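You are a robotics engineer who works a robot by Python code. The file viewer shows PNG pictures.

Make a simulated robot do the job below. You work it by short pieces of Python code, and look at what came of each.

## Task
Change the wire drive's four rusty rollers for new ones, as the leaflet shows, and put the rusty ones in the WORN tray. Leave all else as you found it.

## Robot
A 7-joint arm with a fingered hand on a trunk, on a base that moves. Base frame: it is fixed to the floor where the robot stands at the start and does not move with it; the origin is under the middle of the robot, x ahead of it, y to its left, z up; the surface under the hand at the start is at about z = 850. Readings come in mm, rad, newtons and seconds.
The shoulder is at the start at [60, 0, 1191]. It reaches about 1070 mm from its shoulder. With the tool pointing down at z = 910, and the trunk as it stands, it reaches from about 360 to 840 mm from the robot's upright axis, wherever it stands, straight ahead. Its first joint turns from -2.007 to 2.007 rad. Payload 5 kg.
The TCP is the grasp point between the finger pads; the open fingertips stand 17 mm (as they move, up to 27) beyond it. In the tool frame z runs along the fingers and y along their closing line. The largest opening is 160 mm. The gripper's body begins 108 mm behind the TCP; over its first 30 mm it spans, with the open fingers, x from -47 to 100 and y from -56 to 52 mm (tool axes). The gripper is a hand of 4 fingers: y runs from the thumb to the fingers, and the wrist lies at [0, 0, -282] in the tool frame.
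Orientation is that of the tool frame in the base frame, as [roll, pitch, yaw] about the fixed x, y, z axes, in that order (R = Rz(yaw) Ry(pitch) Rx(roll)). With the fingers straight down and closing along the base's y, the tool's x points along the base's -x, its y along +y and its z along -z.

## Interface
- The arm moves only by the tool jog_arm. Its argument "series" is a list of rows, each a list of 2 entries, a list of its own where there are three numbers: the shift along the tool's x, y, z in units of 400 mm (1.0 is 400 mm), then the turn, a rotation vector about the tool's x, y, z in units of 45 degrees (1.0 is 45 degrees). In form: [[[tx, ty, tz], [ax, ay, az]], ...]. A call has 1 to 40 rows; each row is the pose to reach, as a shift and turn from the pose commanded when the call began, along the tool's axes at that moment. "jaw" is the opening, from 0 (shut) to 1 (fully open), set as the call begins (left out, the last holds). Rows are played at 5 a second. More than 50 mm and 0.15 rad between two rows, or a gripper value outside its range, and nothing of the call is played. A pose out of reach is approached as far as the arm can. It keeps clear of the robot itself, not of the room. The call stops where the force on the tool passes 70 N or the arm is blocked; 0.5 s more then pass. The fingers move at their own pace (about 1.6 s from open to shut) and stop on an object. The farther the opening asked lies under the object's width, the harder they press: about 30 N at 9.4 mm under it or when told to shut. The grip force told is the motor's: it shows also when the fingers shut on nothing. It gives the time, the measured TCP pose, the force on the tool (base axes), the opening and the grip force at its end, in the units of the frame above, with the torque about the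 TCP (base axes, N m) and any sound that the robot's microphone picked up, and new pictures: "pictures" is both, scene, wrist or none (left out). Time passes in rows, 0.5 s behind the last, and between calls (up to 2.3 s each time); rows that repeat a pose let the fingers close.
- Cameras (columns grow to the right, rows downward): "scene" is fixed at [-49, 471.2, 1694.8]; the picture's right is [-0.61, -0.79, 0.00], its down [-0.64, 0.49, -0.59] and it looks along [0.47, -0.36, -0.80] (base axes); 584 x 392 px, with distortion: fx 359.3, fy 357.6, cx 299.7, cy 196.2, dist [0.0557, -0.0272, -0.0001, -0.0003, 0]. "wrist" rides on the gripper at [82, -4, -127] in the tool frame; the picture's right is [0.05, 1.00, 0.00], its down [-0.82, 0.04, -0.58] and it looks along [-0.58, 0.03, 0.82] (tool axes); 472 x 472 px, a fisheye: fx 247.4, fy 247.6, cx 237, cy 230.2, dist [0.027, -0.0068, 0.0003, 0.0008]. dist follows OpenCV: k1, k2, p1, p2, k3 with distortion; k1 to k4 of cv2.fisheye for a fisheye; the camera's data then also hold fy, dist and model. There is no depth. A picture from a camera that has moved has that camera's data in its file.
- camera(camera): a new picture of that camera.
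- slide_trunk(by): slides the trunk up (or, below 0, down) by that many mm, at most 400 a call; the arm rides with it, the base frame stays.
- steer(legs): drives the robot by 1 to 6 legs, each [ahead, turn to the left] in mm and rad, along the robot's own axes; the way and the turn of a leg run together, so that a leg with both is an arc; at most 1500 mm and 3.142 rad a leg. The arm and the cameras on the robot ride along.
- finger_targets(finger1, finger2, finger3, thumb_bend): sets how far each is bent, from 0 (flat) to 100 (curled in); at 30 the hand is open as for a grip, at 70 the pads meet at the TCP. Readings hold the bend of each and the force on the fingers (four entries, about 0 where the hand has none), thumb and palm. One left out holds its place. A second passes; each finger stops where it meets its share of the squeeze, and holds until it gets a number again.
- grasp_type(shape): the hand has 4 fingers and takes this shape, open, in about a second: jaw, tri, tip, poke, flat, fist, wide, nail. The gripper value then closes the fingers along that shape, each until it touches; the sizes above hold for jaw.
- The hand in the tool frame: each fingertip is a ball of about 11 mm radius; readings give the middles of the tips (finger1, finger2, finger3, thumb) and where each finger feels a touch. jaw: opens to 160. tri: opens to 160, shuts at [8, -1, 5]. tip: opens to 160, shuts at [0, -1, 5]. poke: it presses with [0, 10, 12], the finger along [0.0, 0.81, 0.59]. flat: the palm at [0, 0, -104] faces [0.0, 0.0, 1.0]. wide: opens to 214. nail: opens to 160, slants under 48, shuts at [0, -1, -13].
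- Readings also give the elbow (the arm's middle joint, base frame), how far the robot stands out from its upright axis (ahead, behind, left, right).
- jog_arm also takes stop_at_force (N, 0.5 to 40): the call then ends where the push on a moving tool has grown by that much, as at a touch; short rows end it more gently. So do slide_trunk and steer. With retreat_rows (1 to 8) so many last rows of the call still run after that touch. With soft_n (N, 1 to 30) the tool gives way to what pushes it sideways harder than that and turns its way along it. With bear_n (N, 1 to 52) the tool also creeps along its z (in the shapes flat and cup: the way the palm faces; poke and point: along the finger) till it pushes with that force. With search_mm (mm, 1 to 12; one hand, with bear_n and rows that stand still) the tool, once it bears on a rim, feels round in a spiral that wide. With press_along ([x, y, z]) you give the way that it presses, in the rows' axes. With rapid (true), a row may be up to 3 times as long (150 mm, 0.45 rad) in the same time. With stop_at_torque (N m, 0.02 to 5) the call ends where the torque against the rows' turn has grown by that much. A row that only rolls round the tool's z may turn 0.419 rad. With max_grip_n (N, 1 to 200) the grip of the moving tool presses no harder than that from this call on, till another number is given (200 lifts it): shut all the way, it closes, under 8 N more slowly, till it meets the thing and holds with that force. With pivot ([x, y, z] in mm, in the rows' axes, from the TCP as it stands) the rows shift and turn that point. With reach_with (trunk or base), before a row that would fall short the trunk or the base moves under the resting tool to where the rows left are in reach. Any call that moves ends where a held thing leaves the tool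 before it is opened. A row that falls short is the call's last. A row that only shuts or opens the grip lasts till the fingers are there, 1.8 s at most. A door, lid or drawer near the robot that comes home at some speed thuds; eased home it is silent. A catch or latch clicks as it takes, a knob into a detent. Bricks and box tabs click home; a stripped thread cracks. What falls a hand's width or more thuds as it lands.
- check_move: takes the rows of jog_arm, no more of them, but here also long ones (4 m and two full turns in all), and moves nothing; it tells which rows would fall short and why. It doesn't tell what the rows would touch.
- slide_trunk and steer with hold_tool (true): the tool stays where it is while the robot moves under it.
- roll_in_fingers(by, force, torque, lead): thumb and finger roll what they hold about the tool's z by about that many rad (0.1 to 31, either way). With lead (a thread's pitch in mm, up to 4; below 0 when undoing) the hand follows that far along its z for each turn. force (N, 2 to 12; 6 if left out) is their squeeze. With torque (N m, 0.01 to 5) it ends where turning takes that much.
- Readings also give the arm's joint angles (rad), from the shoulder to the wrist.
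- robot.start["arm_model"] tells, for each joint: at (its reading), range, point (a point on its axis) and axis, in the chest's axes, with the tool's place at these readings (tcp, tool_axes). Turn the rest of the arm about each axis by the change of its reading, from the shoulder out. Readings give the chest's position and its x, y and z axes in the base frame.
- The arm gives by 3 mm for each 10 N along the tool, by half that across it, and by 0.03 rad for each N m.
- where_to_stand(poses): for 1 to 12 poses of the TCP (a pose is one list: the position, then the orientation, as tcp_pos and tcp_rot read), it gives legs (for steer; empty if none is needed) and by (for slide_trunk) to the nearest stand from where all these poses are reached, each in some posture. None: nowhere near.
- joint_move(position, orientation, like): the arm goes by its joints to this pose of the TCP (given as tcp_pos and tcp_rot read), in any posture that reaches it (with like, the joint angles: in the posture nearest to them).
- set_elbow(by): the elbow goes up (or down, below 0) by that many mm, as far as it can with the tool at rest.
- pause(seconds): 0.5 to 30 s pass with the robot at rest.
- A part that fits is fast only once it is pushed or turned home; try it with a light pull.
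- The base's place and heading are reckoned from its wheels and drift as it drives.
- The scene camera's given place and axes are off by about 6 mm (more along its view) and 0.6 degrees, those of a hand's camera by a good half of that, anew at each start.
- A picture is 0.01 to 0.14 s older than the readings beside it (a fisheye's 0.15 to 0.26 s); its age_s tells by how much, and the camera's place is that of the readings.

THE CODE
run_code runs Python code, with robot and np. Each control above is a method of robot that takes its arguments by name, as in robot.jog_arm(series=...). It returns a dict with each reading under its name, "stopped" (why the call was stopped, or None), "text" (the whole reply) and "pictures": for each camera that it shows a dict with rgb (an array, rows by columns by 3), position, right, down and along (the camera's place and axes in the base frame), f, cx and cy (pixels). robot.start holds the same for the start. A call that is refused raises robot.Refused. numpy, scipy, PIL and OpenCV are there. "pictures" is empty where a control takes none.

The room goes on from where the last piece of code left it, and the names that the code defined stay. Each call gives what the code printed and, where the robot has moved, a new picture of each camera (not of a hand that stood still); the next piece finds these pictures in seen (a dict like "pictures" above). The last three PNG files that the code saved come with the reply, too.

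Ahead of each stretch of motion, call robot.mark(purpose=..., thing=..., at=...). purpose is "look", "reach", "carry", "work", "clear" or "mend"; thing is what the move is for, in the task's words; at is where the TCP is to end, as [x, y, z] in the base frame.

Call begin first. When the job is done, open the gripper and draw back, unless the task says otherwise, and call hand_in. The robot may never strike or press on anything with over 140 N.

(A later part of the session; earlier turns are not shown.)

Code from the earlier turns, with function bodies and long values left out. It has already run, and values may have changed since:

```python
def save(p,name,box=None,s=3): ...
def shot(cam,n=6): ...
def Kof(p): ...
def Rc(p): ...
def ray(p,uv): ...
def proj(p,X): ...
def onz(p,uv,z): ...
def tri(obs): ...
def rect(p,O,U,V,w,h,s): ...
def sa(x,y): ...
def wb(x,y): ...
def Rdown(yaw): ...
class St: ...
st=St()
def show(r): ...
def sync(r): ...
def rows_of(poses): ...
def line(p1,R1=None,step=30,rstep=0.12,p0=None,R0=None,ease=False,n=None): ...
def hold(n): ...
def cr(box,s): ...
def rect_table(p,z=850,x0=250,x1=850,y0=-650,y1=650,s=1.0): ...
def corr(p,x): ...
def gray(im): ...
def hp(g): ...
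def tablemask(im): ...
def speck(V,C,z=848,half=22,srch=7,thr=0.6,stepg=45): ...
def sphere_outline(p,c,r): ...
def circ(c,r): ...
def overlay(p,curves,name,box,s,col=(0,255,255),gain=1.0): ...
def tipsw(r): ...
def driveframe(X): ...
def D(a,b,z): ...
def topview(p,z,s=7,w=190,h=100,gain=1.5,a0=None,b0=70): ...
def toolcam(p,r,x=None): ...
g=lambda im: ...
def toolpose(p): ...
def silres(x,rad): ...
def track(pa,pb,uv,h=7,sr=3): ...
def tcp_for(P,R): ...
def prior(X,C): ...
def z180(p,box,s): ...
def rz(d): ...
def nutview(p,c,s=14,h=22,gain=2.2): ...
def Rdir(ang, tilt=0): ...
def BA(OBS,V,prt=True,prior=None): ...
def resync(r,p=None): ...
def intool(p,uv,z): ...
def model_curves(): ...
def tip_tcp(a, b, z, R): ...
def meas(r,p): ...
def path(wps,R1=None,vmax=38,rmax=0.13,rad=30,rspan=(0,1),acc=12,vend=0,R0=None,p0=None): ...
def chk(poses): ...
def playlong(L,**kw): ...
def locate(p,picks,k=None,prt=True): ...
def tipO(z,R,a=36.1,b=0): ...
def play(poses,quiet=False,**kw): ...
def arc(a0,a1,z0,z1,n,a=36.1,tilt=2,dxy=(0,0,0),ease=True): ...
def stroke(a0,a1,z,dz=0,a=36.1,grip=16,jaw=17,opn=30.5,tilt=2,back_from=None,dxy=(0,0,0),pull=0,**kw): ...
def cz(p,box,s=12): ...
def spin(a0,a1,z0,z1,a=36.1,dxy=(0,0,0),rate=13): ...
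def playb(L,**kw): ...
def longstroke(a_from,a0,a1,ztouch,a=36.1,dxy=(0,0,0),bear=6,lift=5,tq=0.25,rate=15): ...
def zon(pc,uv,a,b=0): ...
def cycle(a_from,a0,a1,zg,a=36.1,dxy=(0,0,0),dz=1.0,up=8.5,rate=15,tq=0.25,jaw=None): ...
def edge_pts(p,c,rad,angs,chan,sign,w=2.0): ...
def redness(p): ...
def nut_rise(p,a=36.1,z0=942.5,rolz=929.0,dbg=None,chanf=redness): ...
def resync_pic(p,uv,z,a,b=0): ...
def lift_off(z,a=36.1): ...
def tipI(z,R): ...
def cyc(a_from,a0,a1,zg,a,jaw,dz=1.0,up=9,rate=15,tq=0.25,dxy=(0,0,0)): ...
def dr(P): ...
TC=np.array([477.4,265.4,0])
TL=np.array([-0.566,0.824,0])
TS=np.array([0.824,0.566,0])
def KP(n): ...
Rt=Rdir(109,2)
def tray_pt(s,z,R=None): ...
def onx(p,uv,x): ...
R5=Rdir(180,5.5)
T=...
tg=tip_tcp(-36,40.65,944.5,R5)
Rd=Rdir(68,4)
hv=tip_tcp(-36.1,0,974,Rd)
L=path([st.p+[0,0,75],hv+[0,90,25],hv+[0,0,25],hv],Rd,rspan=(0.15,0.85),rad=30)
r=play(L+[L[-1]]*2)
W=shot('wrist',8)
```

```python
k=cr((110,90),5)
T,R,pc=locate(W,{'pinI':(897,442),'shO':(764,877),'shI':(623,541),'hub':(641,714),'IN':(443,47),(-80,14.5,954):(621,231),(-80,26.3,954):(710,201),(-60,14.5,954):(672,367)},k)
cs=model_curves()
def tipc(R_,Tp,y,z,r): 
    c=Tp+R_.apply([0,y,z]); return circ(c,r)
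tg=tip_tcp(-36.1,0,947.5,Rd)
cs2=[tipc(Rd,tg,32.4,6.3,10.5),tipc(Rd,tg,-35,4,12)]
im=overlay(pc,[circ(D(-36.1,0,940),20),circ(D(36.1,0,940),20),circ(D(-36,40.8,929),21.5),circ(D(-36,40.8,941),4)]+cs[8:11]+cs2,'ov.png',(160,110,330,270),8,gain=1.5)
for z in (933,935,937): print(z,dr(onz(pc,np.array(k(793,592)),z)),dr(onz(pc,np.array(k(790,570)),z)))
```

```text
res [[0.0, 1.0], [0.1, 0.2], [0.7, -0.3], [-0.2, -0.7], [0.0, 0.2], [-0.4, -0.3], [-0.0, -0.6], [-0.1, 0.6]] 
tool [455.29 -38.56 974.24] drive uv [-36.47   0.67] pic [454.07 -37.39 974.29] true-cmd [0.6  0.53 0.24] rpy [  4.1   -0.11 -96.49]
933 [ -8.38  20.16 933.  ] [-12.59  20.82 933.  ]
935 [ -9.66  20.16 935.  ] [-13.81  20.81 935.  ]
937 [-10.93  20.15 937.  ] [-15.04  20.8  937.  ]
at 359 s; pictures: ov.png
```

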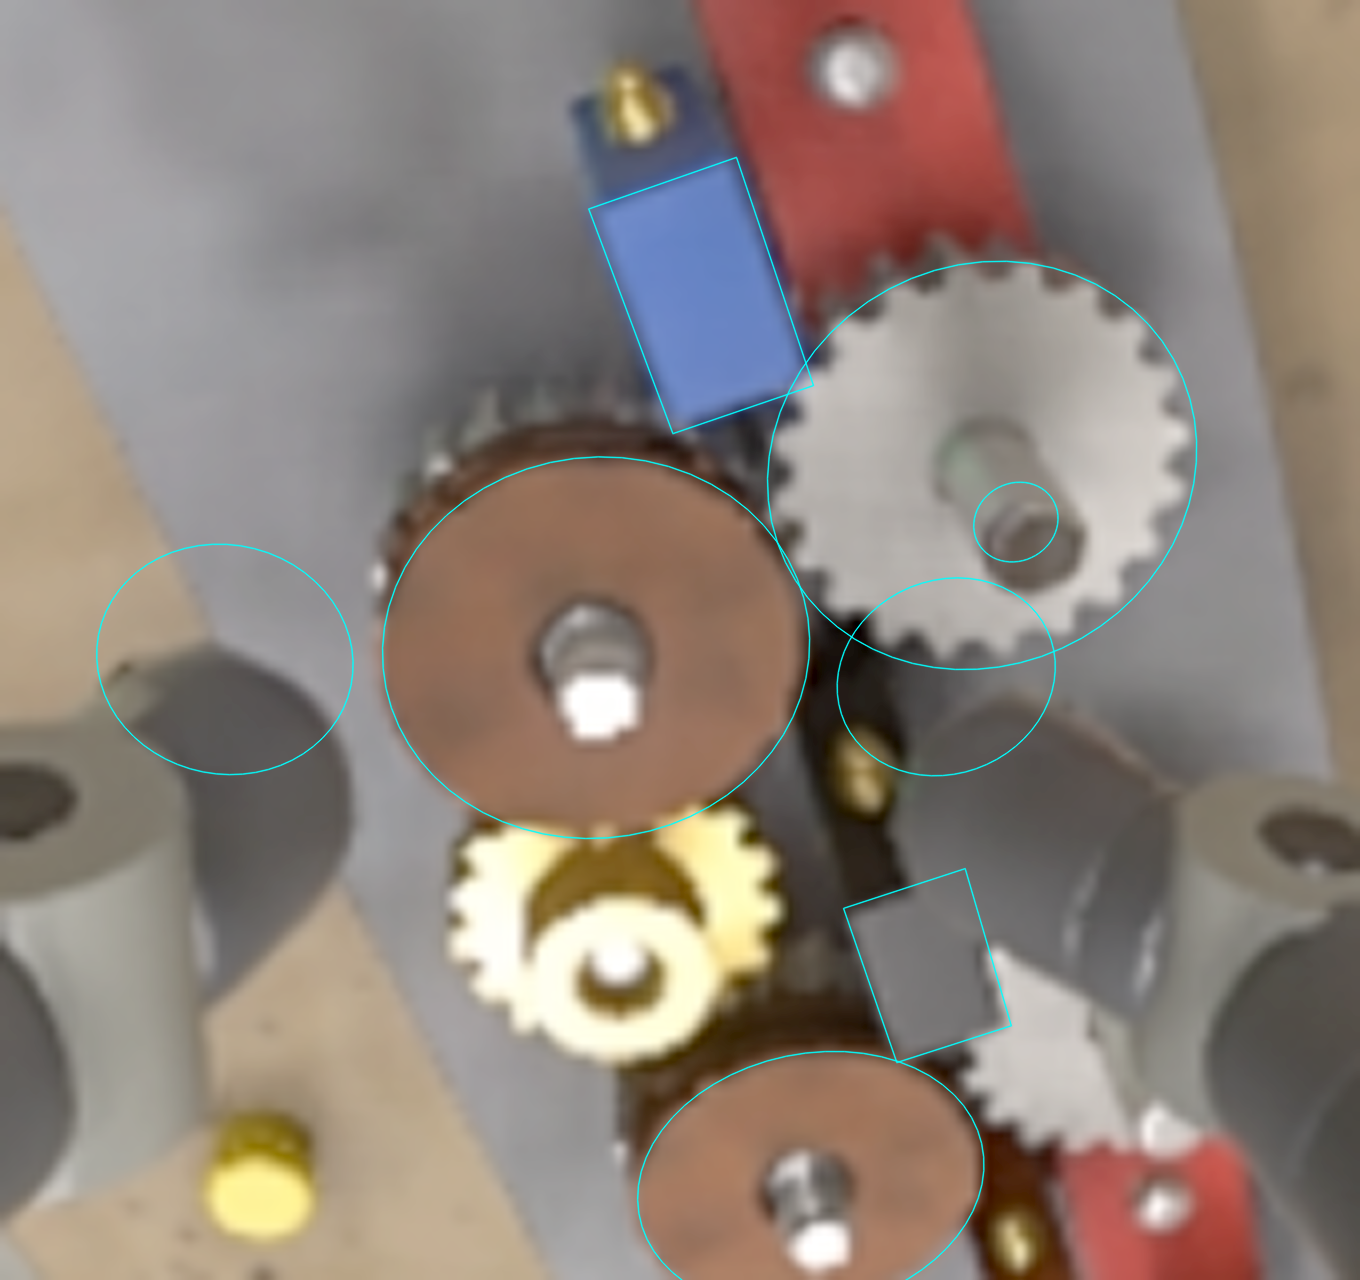

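```python
st.p=T.copy()
r=play(line(tip_tcp(-36.1,0,956,Rd),n=3),stop_at_force=3,quiet=True)
if not r['stopped']:
    r=play(line(tip_tcp(-36.1,0,946.5,Rd),n=5)+[(tip_tcp(-36.1,0,946.5,Rd),Rd)]*2,stop_at_force=2.5)
print(st.p, r['fingertips'])
W=shot('wrist',8); save(g(W['rgb']),'w2.png',(130,100,350,290),6)
```

```text
t 360.2 pos [453.2 -38.2 956.6] F [-0.4  0.7 -0.5] Tz 0.0 w 44.9 ff [0.1, 0.0, 0.0, 0.0, 0.0, 0.1] None None []
t 361.7 pos [454.3 -37.1 948.1] rpy [  4.04  -0.11 -96.58] F [-0.8  0.  -0.2] T [ 0.03 -0.02  0.  ] w 44.9 gf 0.1 ff [0.0, 0.0, 0.1, 0.0, 0.0, 0.0] stop None
   | mean force: [0.09, -0.11, 0.24]
   | joints allow a turn about the tool's z of: [4.887, -3.665]
[454.69 -39.09 946.5 ] [[29.7, 124.2, -13.5], [-0.7, 32.9, 6.1], [-29.6, 125.2, -15.1], [0.1, -35.2, 3.8]]
at 362 s; pictures: scene, wrist, w2.png
```

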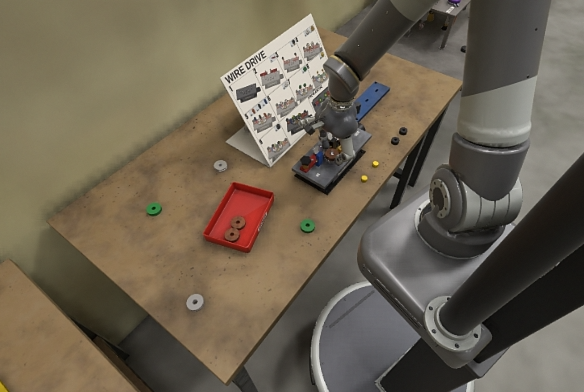

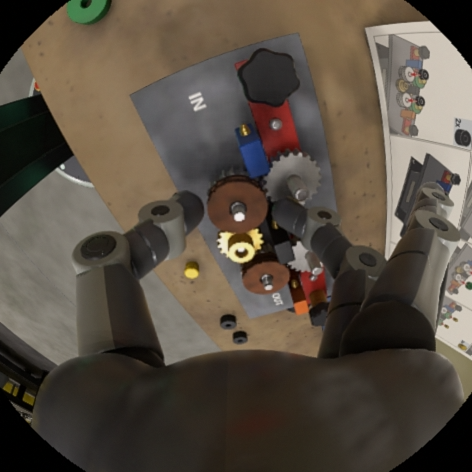

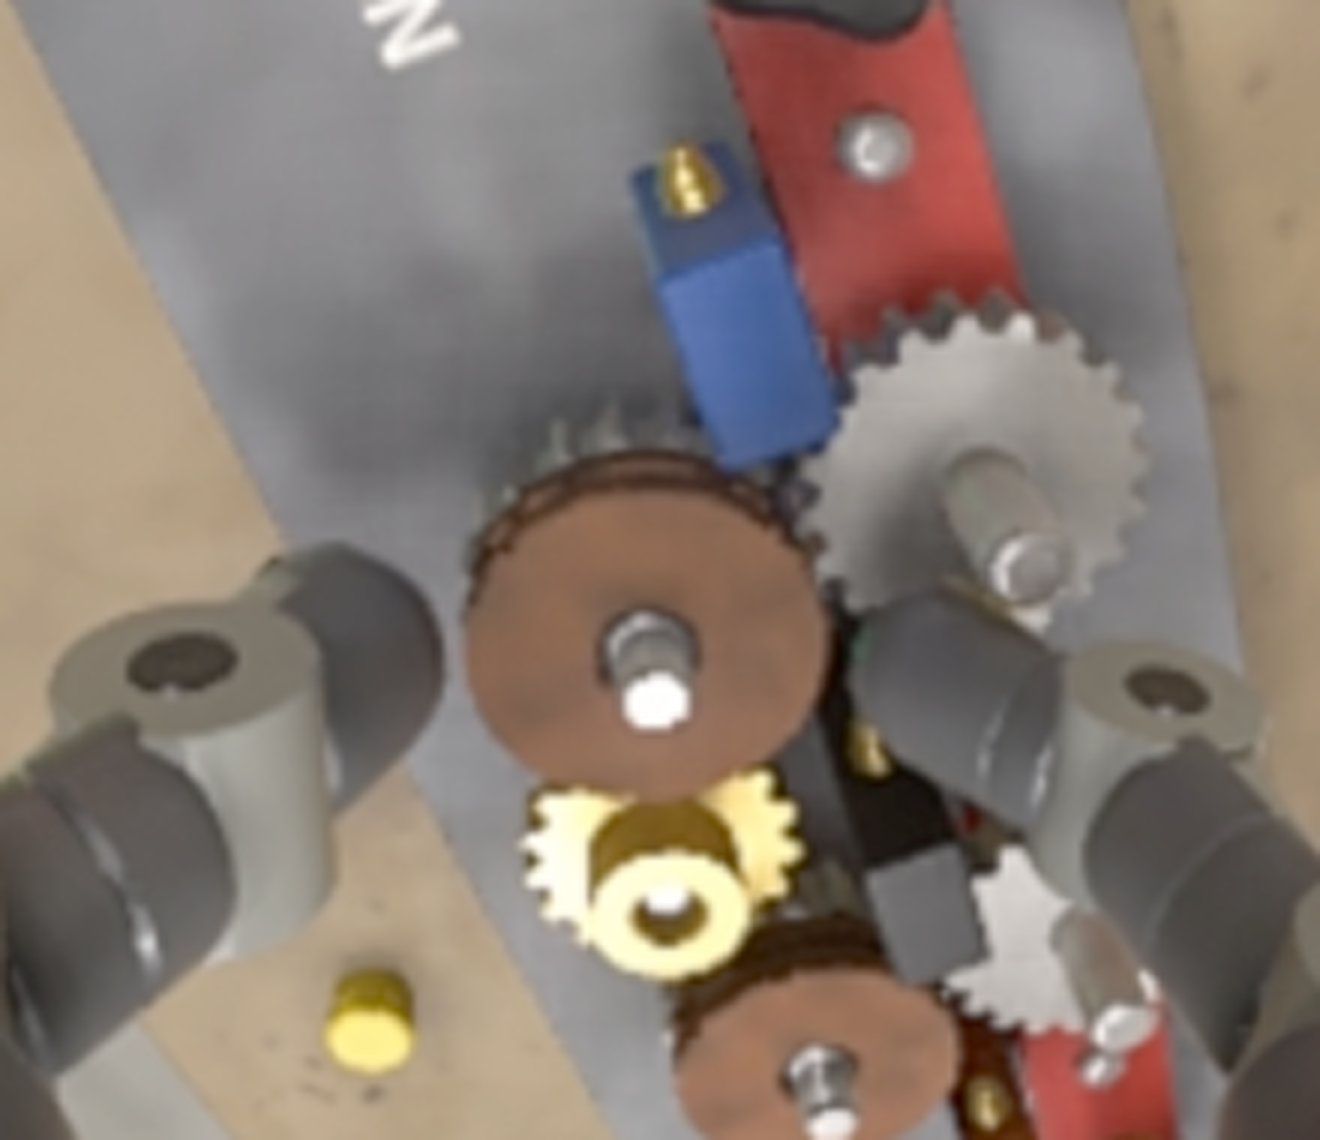

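```python
k=cr((130,100),6)
T,R,pc=locate(W,{'pinI':(1029,568),'shO':(835,1124),'shI':(657,702),'hub':(671,915),'pinO':(1124,1025),(-80,14.5,954):(662,281),(-80,26.3,954):(778,238),(-60,14.5,954):(727,471)},k)
print('roller top centre in tool',R.inv().apply(D(-36.1,0,940)-T))
```

```text
res [[0.2, 0.9], [0.0, -0.3], [0.4, -0.4], [0.4, -0.7], [-0.2, 0.3], [-1.3, -0.2], [0.8, -0.4], [-0.2, 0.7]] 
tool [453.89 -38.98 948.51] drive uv [-36.44  -0.79] pic [453.74 -37.71 947.04] true-cmd [-0.8   0.11  2.01] rpy [  4.14   0.08 -96.51]
roller top centre in tool [-0.03  0.24  8.55]
at 362 s; pictures: none, as the robot has not moved
```

```python
r=play(line(st.p+[0.3,0.1,-2.5],n=3)+[(st.p+[0.3,0.1,-2.5],Rd)],stop_at_force=2,quiet=True)
r=play(hold(5),jaw=30/160,max_grip_n=16)
print(st.p, r['fingertips'])
W=shot('wrist',6); save(g(W['rgb']),'w2.png',(130,100,350,290),6)
```

```text
t 362.7 pos [454.7 -38.2 946.8] F [ 0.6 -0.5  1.3] Tz -0.01 w 44.9 ff [0.0, 1.4, 0.0, 0.0, 0.0, 0.0] [None, [2.8, 31.0, 18.5], None, None] None []
t 364.8 pos [454.6 -38.2 946.4] rpy [  4.1   -0.11 -96.58] F [-0.5 -0.5  0.2] T [0.01 0.01 0.  ] w 36.3 gf 15.9 ff [0.0, 14.2, 0.1, 0.0, 13.5, 0.0] stop None
   | mean force: [0.27, -0.15, 0.65]
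   | touch: [-, [-1.5, 18.3, 6.6], -, [0.7, -19.2, 3.7]]
   | joints allow a turn about the tool's z of: [4.887, -3.665]
[454.99 -38.99 944.  ] [[29.8, 95.9, 3.5], [-0.2, 25.2, 5.9], [-30.5, 96.3, 3.8], [0.8, -30.1, 2.7]]
at 365 s; pictures: scene, wrist, w2.png
```

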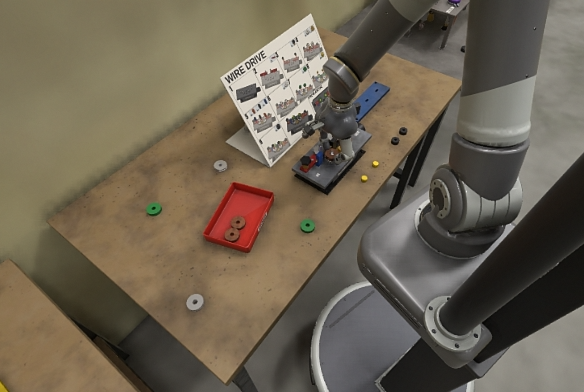

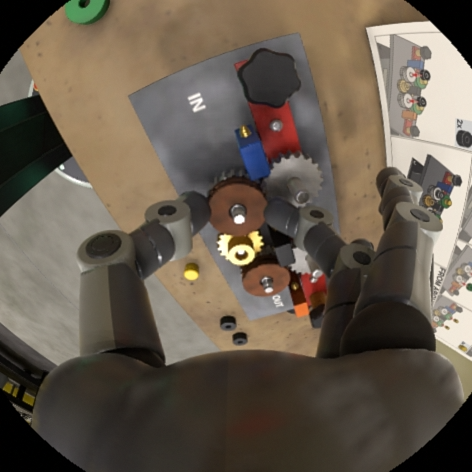

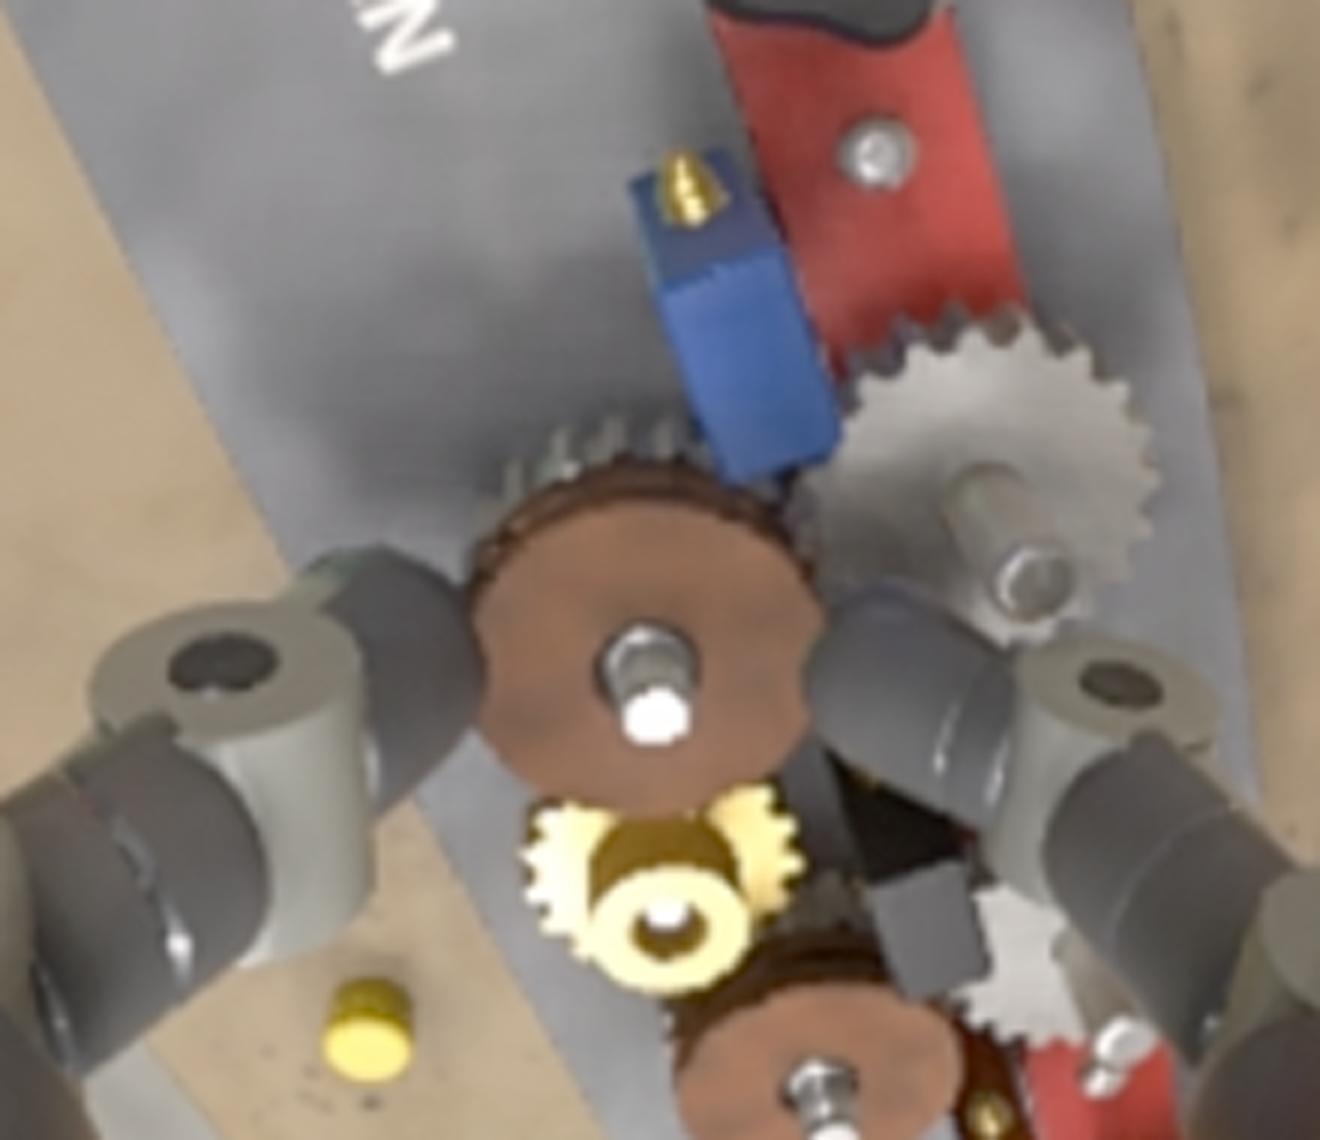

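```python
robot.mark(purpose='carry',thing='rusty IN drive roller to the WORN tray',at=tray_pt(-21,874).round(1).tolist())
r=play(line(st.p+[0,0,26],n=13),stop_at_force=7)
if not r['stopped'] and r['width']>33:
    Rt4=Rdir(109,3)
    L=path([st.p+[0,0,32],tray_pt(-22,985,Rt4),tray_pt(-22,900,Rt4)],Rt4,rspan=(0.1,0.8),rad=35)
    r=play(L+[L[-1]]*2)
W=shot('wrist',4); save(g(W['rgb']),'w.png',None,2)
```

```text
t 367.9 pos [455.7 -37.6 970.7] rpy [  4.1   -0.11 -96.58] F [-1.3 -0.1 -1.5] T [-0.01  0.   -0.01] w 35.9 gf 16.2 ff [0.2, 13.4, 0.0, 0.0, 13.2, 0.0] stop None
   | touch: [-, [-0.6, 19.7, 4.5], -, [0.5, -20.6, 3.7]]
   | joints allow a turn about the tool's z of: [5.061, -3.665]
t 371.0 pos [489.9 247.1 900.1] rpy [  2.84   0.   -55.84] F [ 0.4  0.1 -1.7] T [-0.03 -0.01 -0.01] w 35.8 gf 16.6 ff [0.0, 13.3, 0.0, 0.1, 13.3, 0.1] stop None
   | mean force: [-0.36, -0.32, -1.67]
   | touch: [-, [-1.0, 18.6, 5.0], -, [0.9, -20.0, 3.7]]
   | joints allow a turn about the tool's z of: [4.712, -3.491]
at 371 s; pictures: scene, wrist, w.png
```

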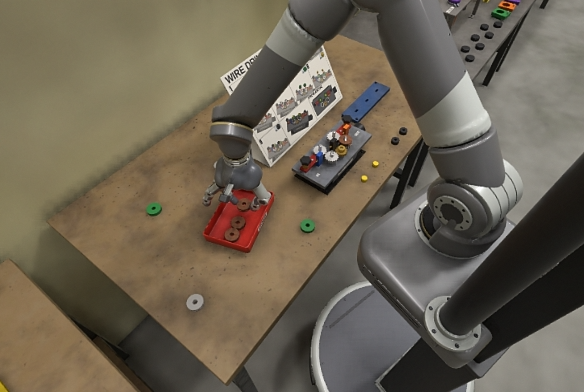

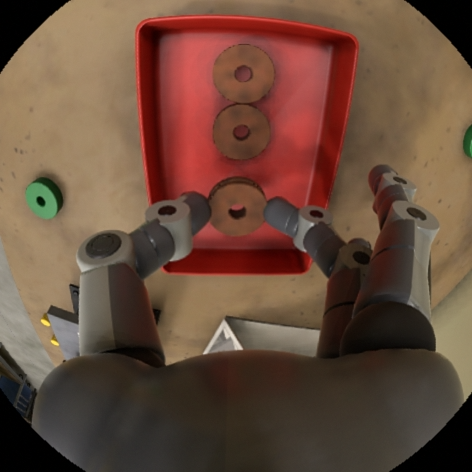

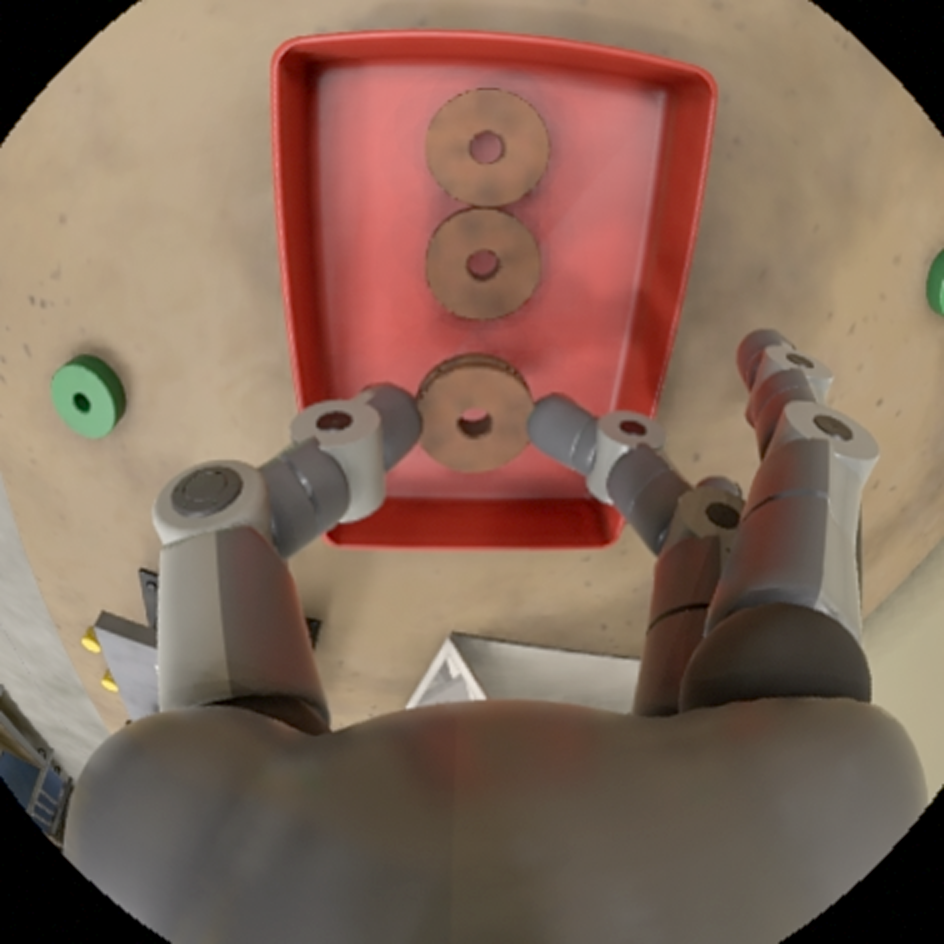

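```python
r=play(line(tray_pt(-22,871,Rt4),n=7),stop_at_force=2.5,quiet=True)
robot.mark(purpose='clear',thing='rusty IN drive roller',at=(st.p+[0,0,50]).round(1).tolist())
r=play(hold(2)+line(st.p+[0,0,3],n=1),jaw=44.5/160,quiet=True)
Ro=Rdir(112,4)
hv=tip_tcp(36.1,0,974,Ro)
robot.mark(purpose='reach',thing='rusty OUT drive roller',at=tip_tcp(36.1,0,946.5,Ro).round(1).tolist())
L=path([st.p+[0,0,80],hv+[0,170,25],hv+[0,0,25],hv],Ro,rspan=(0.15,0.85),rad=30)
r=play(L+[L[-1]]*2)
W=shot('wrist',8); save(g(W['rgb']),'w2.png',(130,70,390,270),5)
```

```text
t 373.2 pos [489.6 247.4 873.8] F [-0.1 -0.7  1.3] Tz 0.01 w 36.1 ff [0.1, 13.8, 0.0, 0.0, 15.5, 0.0] [None, [-1.3, 18.4, 5.5], None, [0.7, -20.6, 4.8]] stopped in row 7: the force on the tool changed by as much as was asked; the commanded pose now lies on the row's line, as far along as the tool got []
t 374.9 pos [489.  246.3 875.6] F [ 0.   0.3 -0.6] Tz 0.01 w 43.8 ff [0.0, 0.1, 0.1, 0.1, 0.0, 0.0] None None []
t 378.5 pos [ 472.3 -108.5  973.2] rpy [  3.99   0.17 -52.57] F [-0.3 -0.8 -0.3] T [ 0.   -0.01  0.01] w 45.1 gf 0.0 ff [0.0, 0.1, 0.0, 0.1, 0.0, 0.0] stop None
   | mean force: [0.19, 0.03, -0.01]
   | joints allow a turn about the tool's z of: [6.283, -2.618]
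at 379 s; pictures: scene, wrist, w2.png
```

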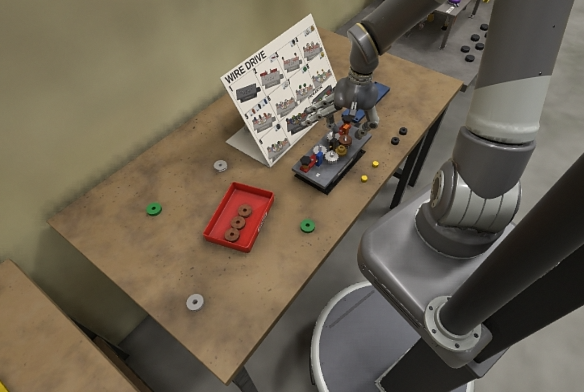

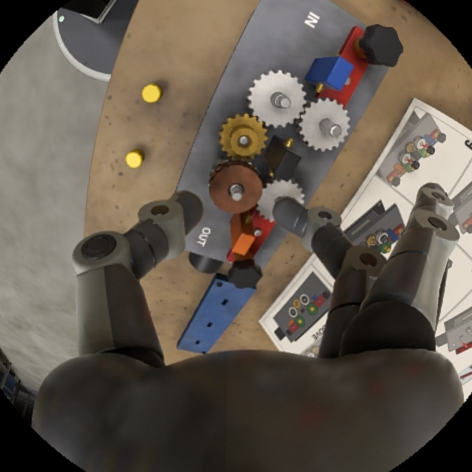

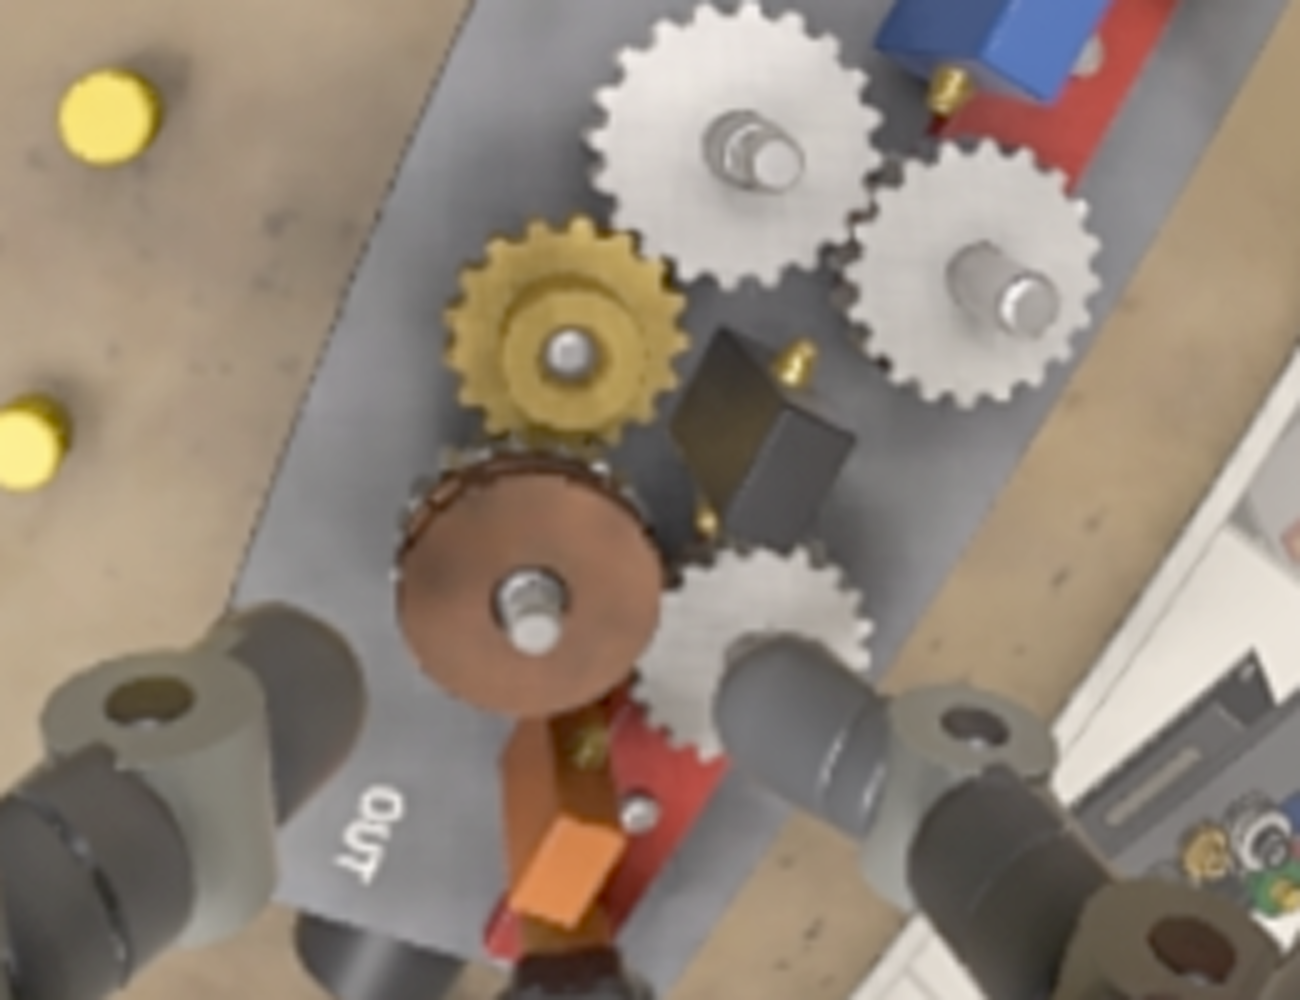

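```python
k=cr((130,70),5)
W_outhover=W
T,R,pc=locate(W,{'pinI':(1030,306),'shO':(535,631),'shI':(777,161),'hub':(575,356),'OUT':(371,834),(60,14.5,954):(562,818),(60,26.3,954):(629,832),(80,26.3,954):(574,928),(-10,26.3,954):(857,437)},k)
pc_outhover=pc
if np.linalg.norm(T-st.p)<3.5:
    st.p=T.copy()
    r=play(line(tip_tcp(36.1,0,956,Ro),n=3),stop_at_force=3,quiet=True)
    if not r['stopped']:
        e=tip_tcp(36.1,0,945,Ro)
        r=play(line(e,n=5)+[(e,Ro)]*2,stop_at_force=2)
    print(st.p, r['fingertips'])
    W=shot('wrist',8); save(g(W['rgb']),'w2.png',(130,80,360,280),6)
```

```text
res [[0.1, 0.0], [-0.0, 0.6], [-0.2, 0.2], [-0.5, 0.8], [-0.2, -0.1], [-0.5, -1.3], [0.0, 0.5], [-0.1, -0.3], [1.4, -0.4]] 
tool [ 474.23 -109.89  973.05] drive uv [37.33 -0.1 ] pic [ 473.7  -110.07  973.55] true-cmd [ 0.28 -1.18 -0.95] rpy [  3.99   0.22 -52.69]
t 379.6 pos [ 473.9 -107.   957.4] F [0.4 0.  0.2] Tz 0.05 w 45.1 ff [0.0, 0.1, 0.0, 0.0, 0.0, 0.1] None None []
t 381.1 pos [ 473.  -106.2  947.4] rpy [  4.1    0.   -52.75] F [-0.1  0.5  0.7] T [ 0.02 -0.06  0.  ] w 45.5 gf 0.0 ff [0.0, 0.5, 0.1, 0.0, 0.0, 0.0] stop None
   | mean force: [-0.33, -0.03, 0.75]
   | touch: [-, [-2.5, 31.8, 18.2], -, -]
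   | joints allow a turn about the tool's z of: [6.109, -2.618]
[ 473.96 -108.71  945.  ] [[29.8, 125.5, -15.4], [-0.5, 33.1, 6.3], [-29.0, 125.1, -14.6], [0.0, -34.4, 3.5]]
at 381 s; pictures: scene, wrist, w2.png
```

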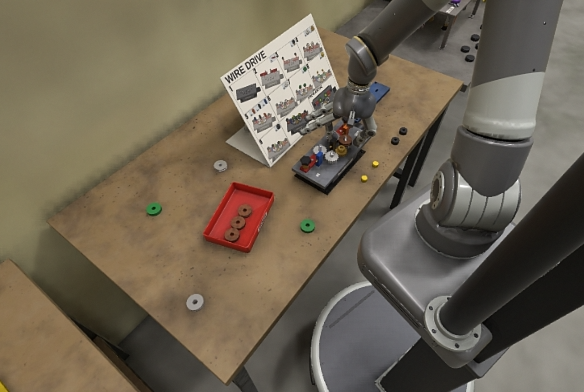

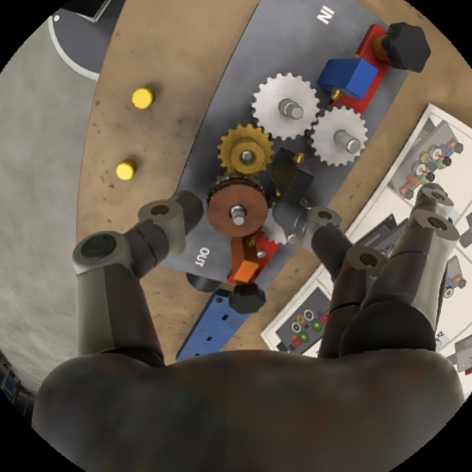

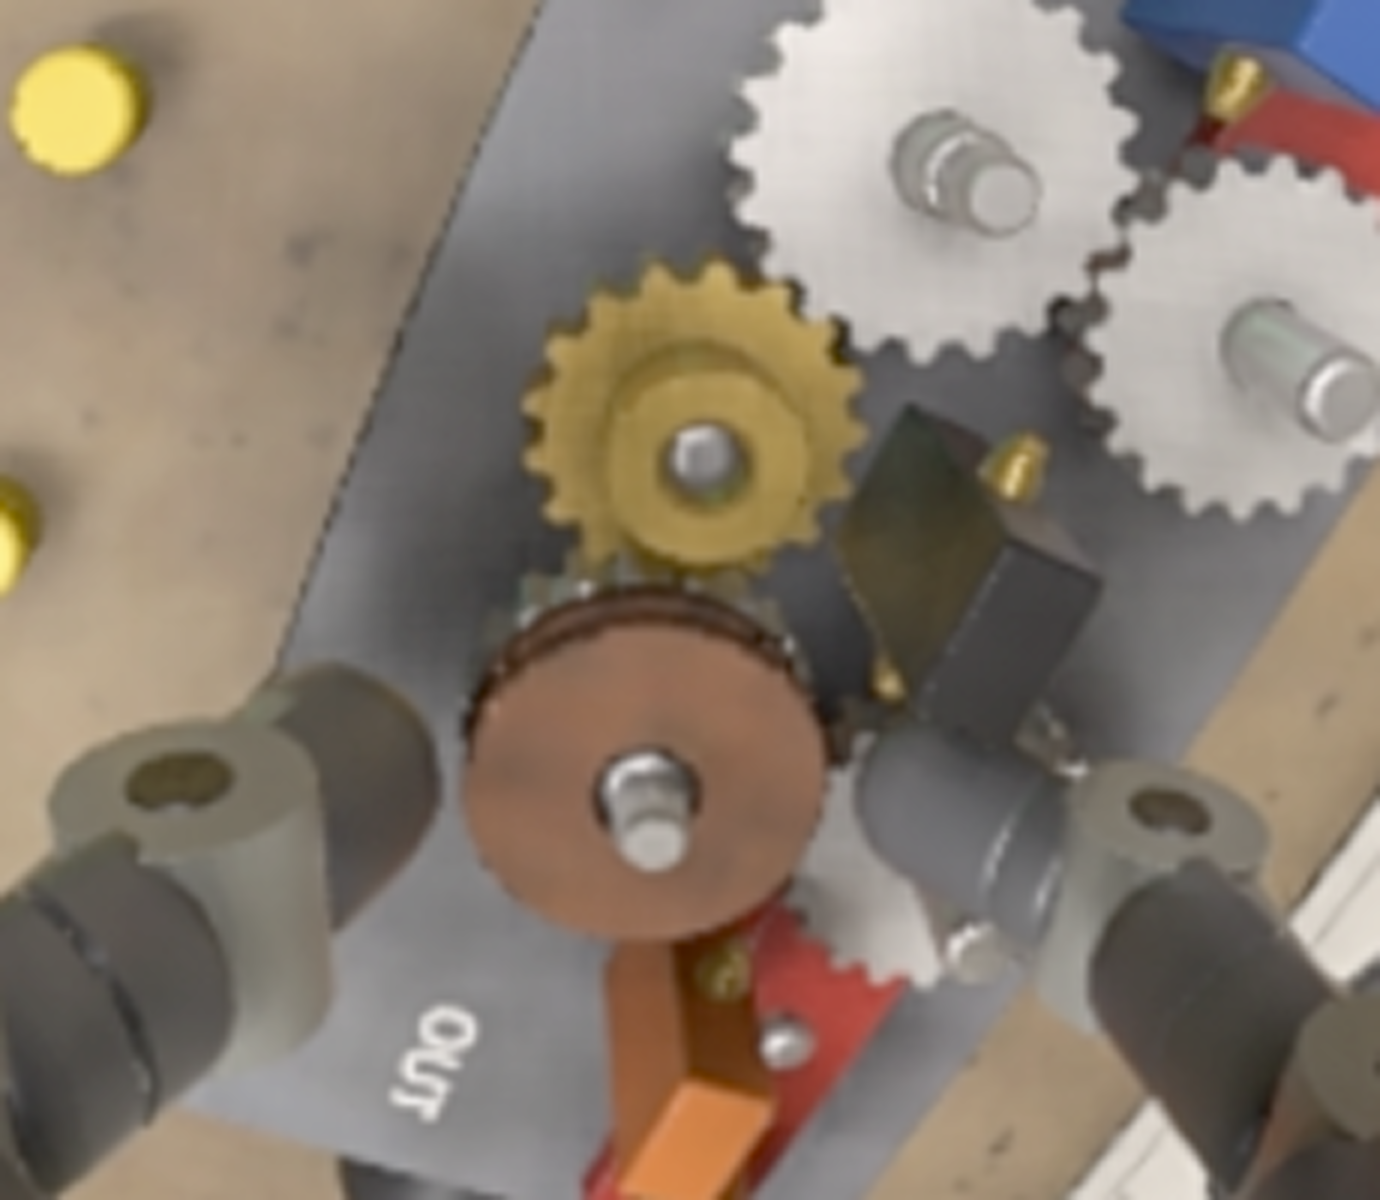

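```python
e=st.p+Ro.apply([-0.4,0,0])+[0,0,-0.4]
r=play([(e,Ro)]*5,jaw=30/160,max_grip_n=16)
import re
def meanF(r):
    m=re.search(r'mean force: \[(.*?)\]',r['text']); return np.array([float(x) for x in m.group(1).split(',')]) if m else np.array(r['contact_force'])
if np.linalg.norm(meanF(r)[:2])<1.8 and meanF(r)[2]<3 and r['width']>34:
    robot.mark(purpose='carry',thing='rusty OUT drive roller to the WORN tray',at=tray_pt(-63,874).round(1).tolist())
    r=play(line(st.p+[0,0,26],n=13),stop_at_force=7)
    if not r['stopped'] and r['width']>33:
        L=path([st.p+[0,0,32],tray_pt(-63,990,Rt4),tray_pt(-63,910,Rt4)],Rt4,rspan=(0.1,0.8),rad=35)
        r=play(L+[L[-1]]*2)
W=shot('wrist',4); save(g(W['rgb']),'w.png',None,2)
```

```text
t 383.3 pos [ 473.3 -108.8  944.6] rpy [  4.16  -0.06 -52.52] F [0.4 0.3 0.9] T [-0.01 -0.05  0.  ] w 35.8 gf 16.4 ff [0.0, 15.4, 0.0, 0.0, 14.1, 0.0] stop None
   | mean force: [-0.04, -0.25, 1.62]
   | touch: [-, [-0.9, 19.6, 6.3], -, [-0.9, -19.3, 4.4]]
   | joints allow a turn about the tool's z of: [6.109, -2.618]
t 386.2 pos [ 473.  -107.1  972.3] rpy [  4.04  -0.06 -52.52] F [ 0.5  0.  -1.2] T [-0.01  0.02  0.02] w 35.5 gf 15.9 ff [0.1, 13.8, 0.1, 0.0, 13.7, 0.0] stop None
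   | touch: [-, [0.9, 19.7, 4.9], -, [-1.1, -18.5, 4.8]]
   | joints allow a turn about the tool's z of: [6.283, -2.618]
t 389.5 pos [512.1 214.6 909.5] rpy [  3.07  -0.06 -55.78] F [-1.   0.7 -1.3] T [0.01 0.02 0.  ] w 35.4 gf 15.8 ff [0.0, 13.7, 0.0, 0.1, 13.6, 0.0] stop None
   | mean force: [0.43, 0.39, -1.47]
   | touch: [-, [0.2, 20.1, 4.8], -, [-1.5, -18.6, 3.9]]
   | joints allow a turn about the tool's z of: [4.887, -3.316]
at 390 s; pictures: scene, wrist, w.png
```

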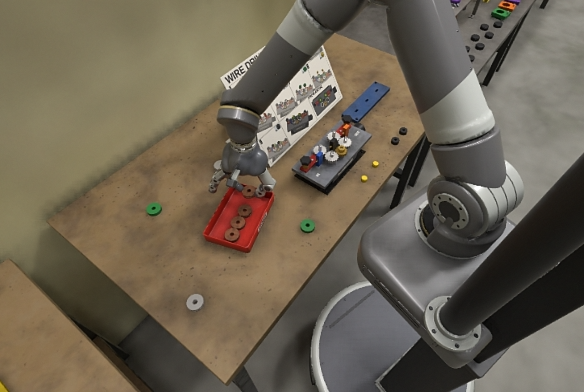

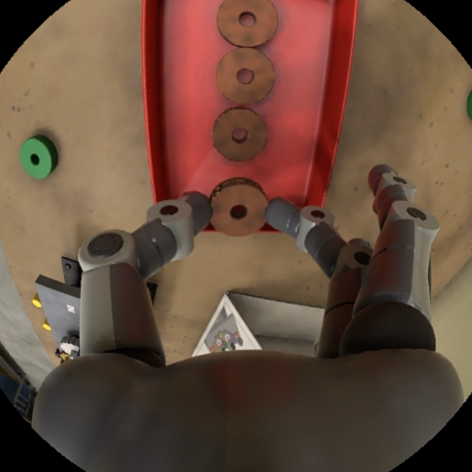

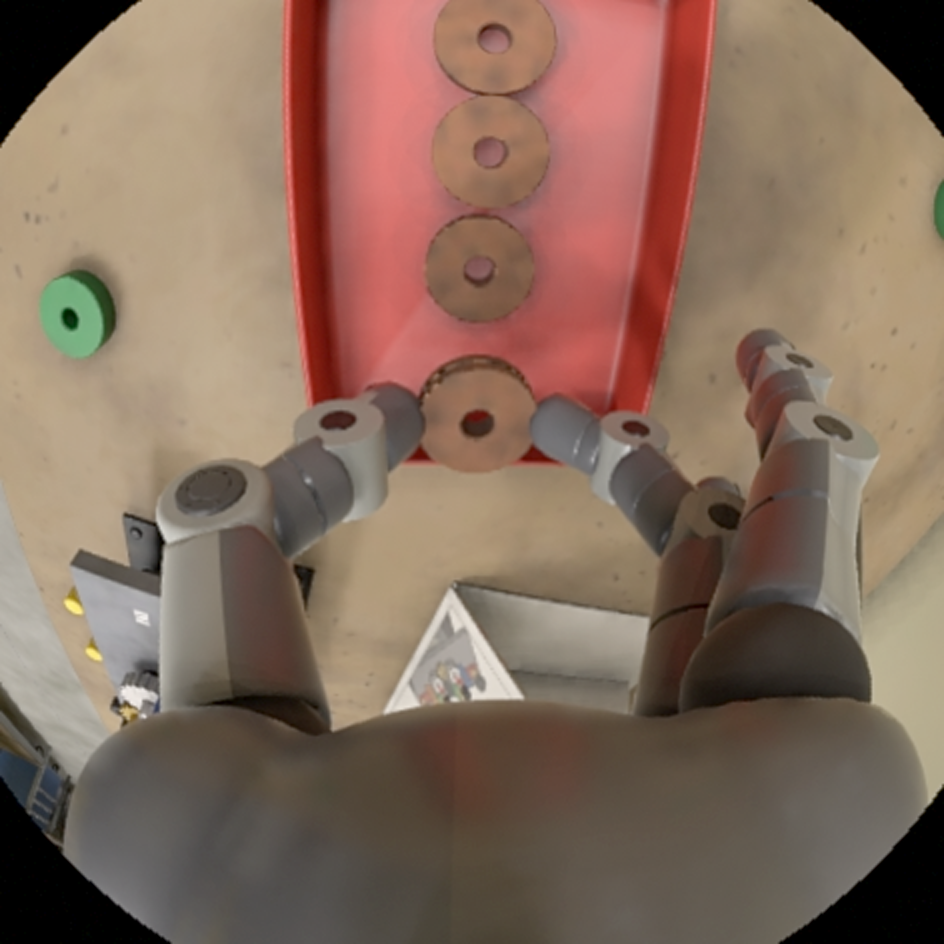

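```python
k=cr((0,0),2)
for n,q,z in[('third',(480,269),865.5),('second',(490,152),865.5),('rim',(430,461),885),('rim2',(540,462),885),('floor end',(380,392),854),('floor end2',(605,411),854),('g1',(70,319),862),('leaflet corner',(453,583),850),('foot',(645,615),851)]:
    P,t=intool(W,k(*q),z); print(n,P,t,'s',(P-TC)@TL if len(TC)==3 else (P[:2]-TC)@TL,'drive',dr(P))
print('held',intool(W,k(477,424),st.last['tcp_pos'][2]-4.5), 'tool s',(toolpose(W)[0]-TC)@TL)
print(TC,TL,TS)
print('s1 drive',dr(np.array([678.8,212.8,862])))
```

```text
third [487.46 247.68 865.5 ] [41.01 -0.67 43.06] s -20.29046601191644 drive [-303.76  108.04  865.5 ]
second [465.31 282.71 865.5 ] [82.43  0.73 43.06] s 21.111122205634917 drive [-343.43   96.03  865.5 ]
rim [512.43 180.62 885.  ] [-28.52 -16.71  22.83] s -89.68226405667573 drive [-232.47  114.21  885.  ]
rim2 [547.95 204.65 885.  ] [-28.65  26.12  25.08] s -89.99242669246657 drive [-246.15  154.86  885.  ]
floor end [486.64 179.35 854.  ] [-15.   -40.34  52.6 ] s -76.1297431074459 drive [-238.13   89.02  854.  ]
floor end2 [572.78 228.87 854.  ] [-22.52  58.6   57.82] s -84.0850759031812 drive [-262.87  185.25  854.  ]
g1 [345.56 138.08 862.  ] [  30.23 -179.58   37.18] s -30.28854896893946 drive [-235.98  -57.96  862.  ]
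leaflet corner [585.3   93.03 850.  ] [-141.86   -7.6    58.58] s -203.09913590681535 drive [-128.62  161.08  850.  ]
foot [715.96 134.08 851.  ] [-181.44  123.38   64.55] s -243.23221875432415 drive [-133.32  297.95  851.  ]
held (array([509.11, 213.57, 905.  ]), array([0.54, 0.12, 3.63])) tool s -61.19011624979451
[477.4 265.4   0. ] [-0.57  0.82  0.  ] [0.82 0.57 0.  ]
s1 drive [-219.1   283.14  862.  ]
at 390 s; pictures: none, as the robot has not moved
```

```python
r=play(line(tray_pt(-64.5,890,Rt4),n=2),quiet=True)
r=play(line(tray_pt(-64.5,870,Rt4),n=5),stop_at_force=2.5,quiet=True)
robot.mark(purpose='clear',thing='rusty OUT drive roller',at=(st.p+[0,0,50]).round(1).tolist())
r=play(hold(2)+line(st.p+[0,0,3],n=1),jaw=45.5/160,quiet=True)
Ro0=Rdir(112,0)
s1=np.array([678.8,212.8,0]); hv=s1+[0,0,897]
robot.mark(purpose='reach',thing='new silver drive roller',at=(s1+[0,0,868]).tolist())
L=path([st.p+[0,0,52],hv+[0,0,31],hv],Ro0,rspan=(0.15,0.85),rad=25)
chk(L)
r=play(L+[L[-1]]*2)
W=shot('wrist',8); save(g(W['rgb']),'w.png',None,2); save(g(W['rgb']),'w2.png',(180,130,300,240),10)
```

```text
t 390.3 pos [513.2 213.6 890.5] F [ 0.1 -0.4 -1. ] Tz 0.01 w 35.4 ff [0.1, 13.7, 0.1, 0.0, 13.6, 0.0] [None, [-0.1, 20.1, 4.9], None, [-1.2, -19.8, 3.8]] None []
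t 392.0 pos [514.1 213.2 874.6] F [-0.6  0.1  1.3] Tz -0.01 w 34.7 ff [0.0, 13.8, 0.0, 0.0, 15.5, 0.1] [None, [0.0, 20.2, 5.6], None, [0.0, -20.6, 5.9]] stopped in row 5: the force on the tool changed by as much as was asked; the commanded pose now lies on the row's line, as far along as the tool got []
t 393.9 pos [512.3 213.9 876.1] F [0.  0.2 0.2] Tz 0.01 w 45.9 ff [0.0, 0.0, 0.1, 0.1, 0.0, 0.1] None None []
check: every row is in reach
fingertips at the last pose, as now bent (base frame): [[748.0, 305.0, 900.0], [704.0, 234.0, 890.0], [785.0, 258.0, 900.0], [651.0, 193.0, 892.0]]
t 396.3 pos [678.3 212.9 895.2] rpy [  0.15   0.17 -52.63] F [ 0.5  0.  -0.2] T [ 0.01  0.01 -0.01] w 45.9 gf 0.0 ff [0.1, 0.0, 0.1, 0.0, 0.0, 0.1] stop None
   | mean force: [0.23, -0.42, -0.08]
   | joints allow a turn about the tool's z of: [4.712, -2.793]
at 396 s; pictures: scene, wrist, w.png, w2.png
```

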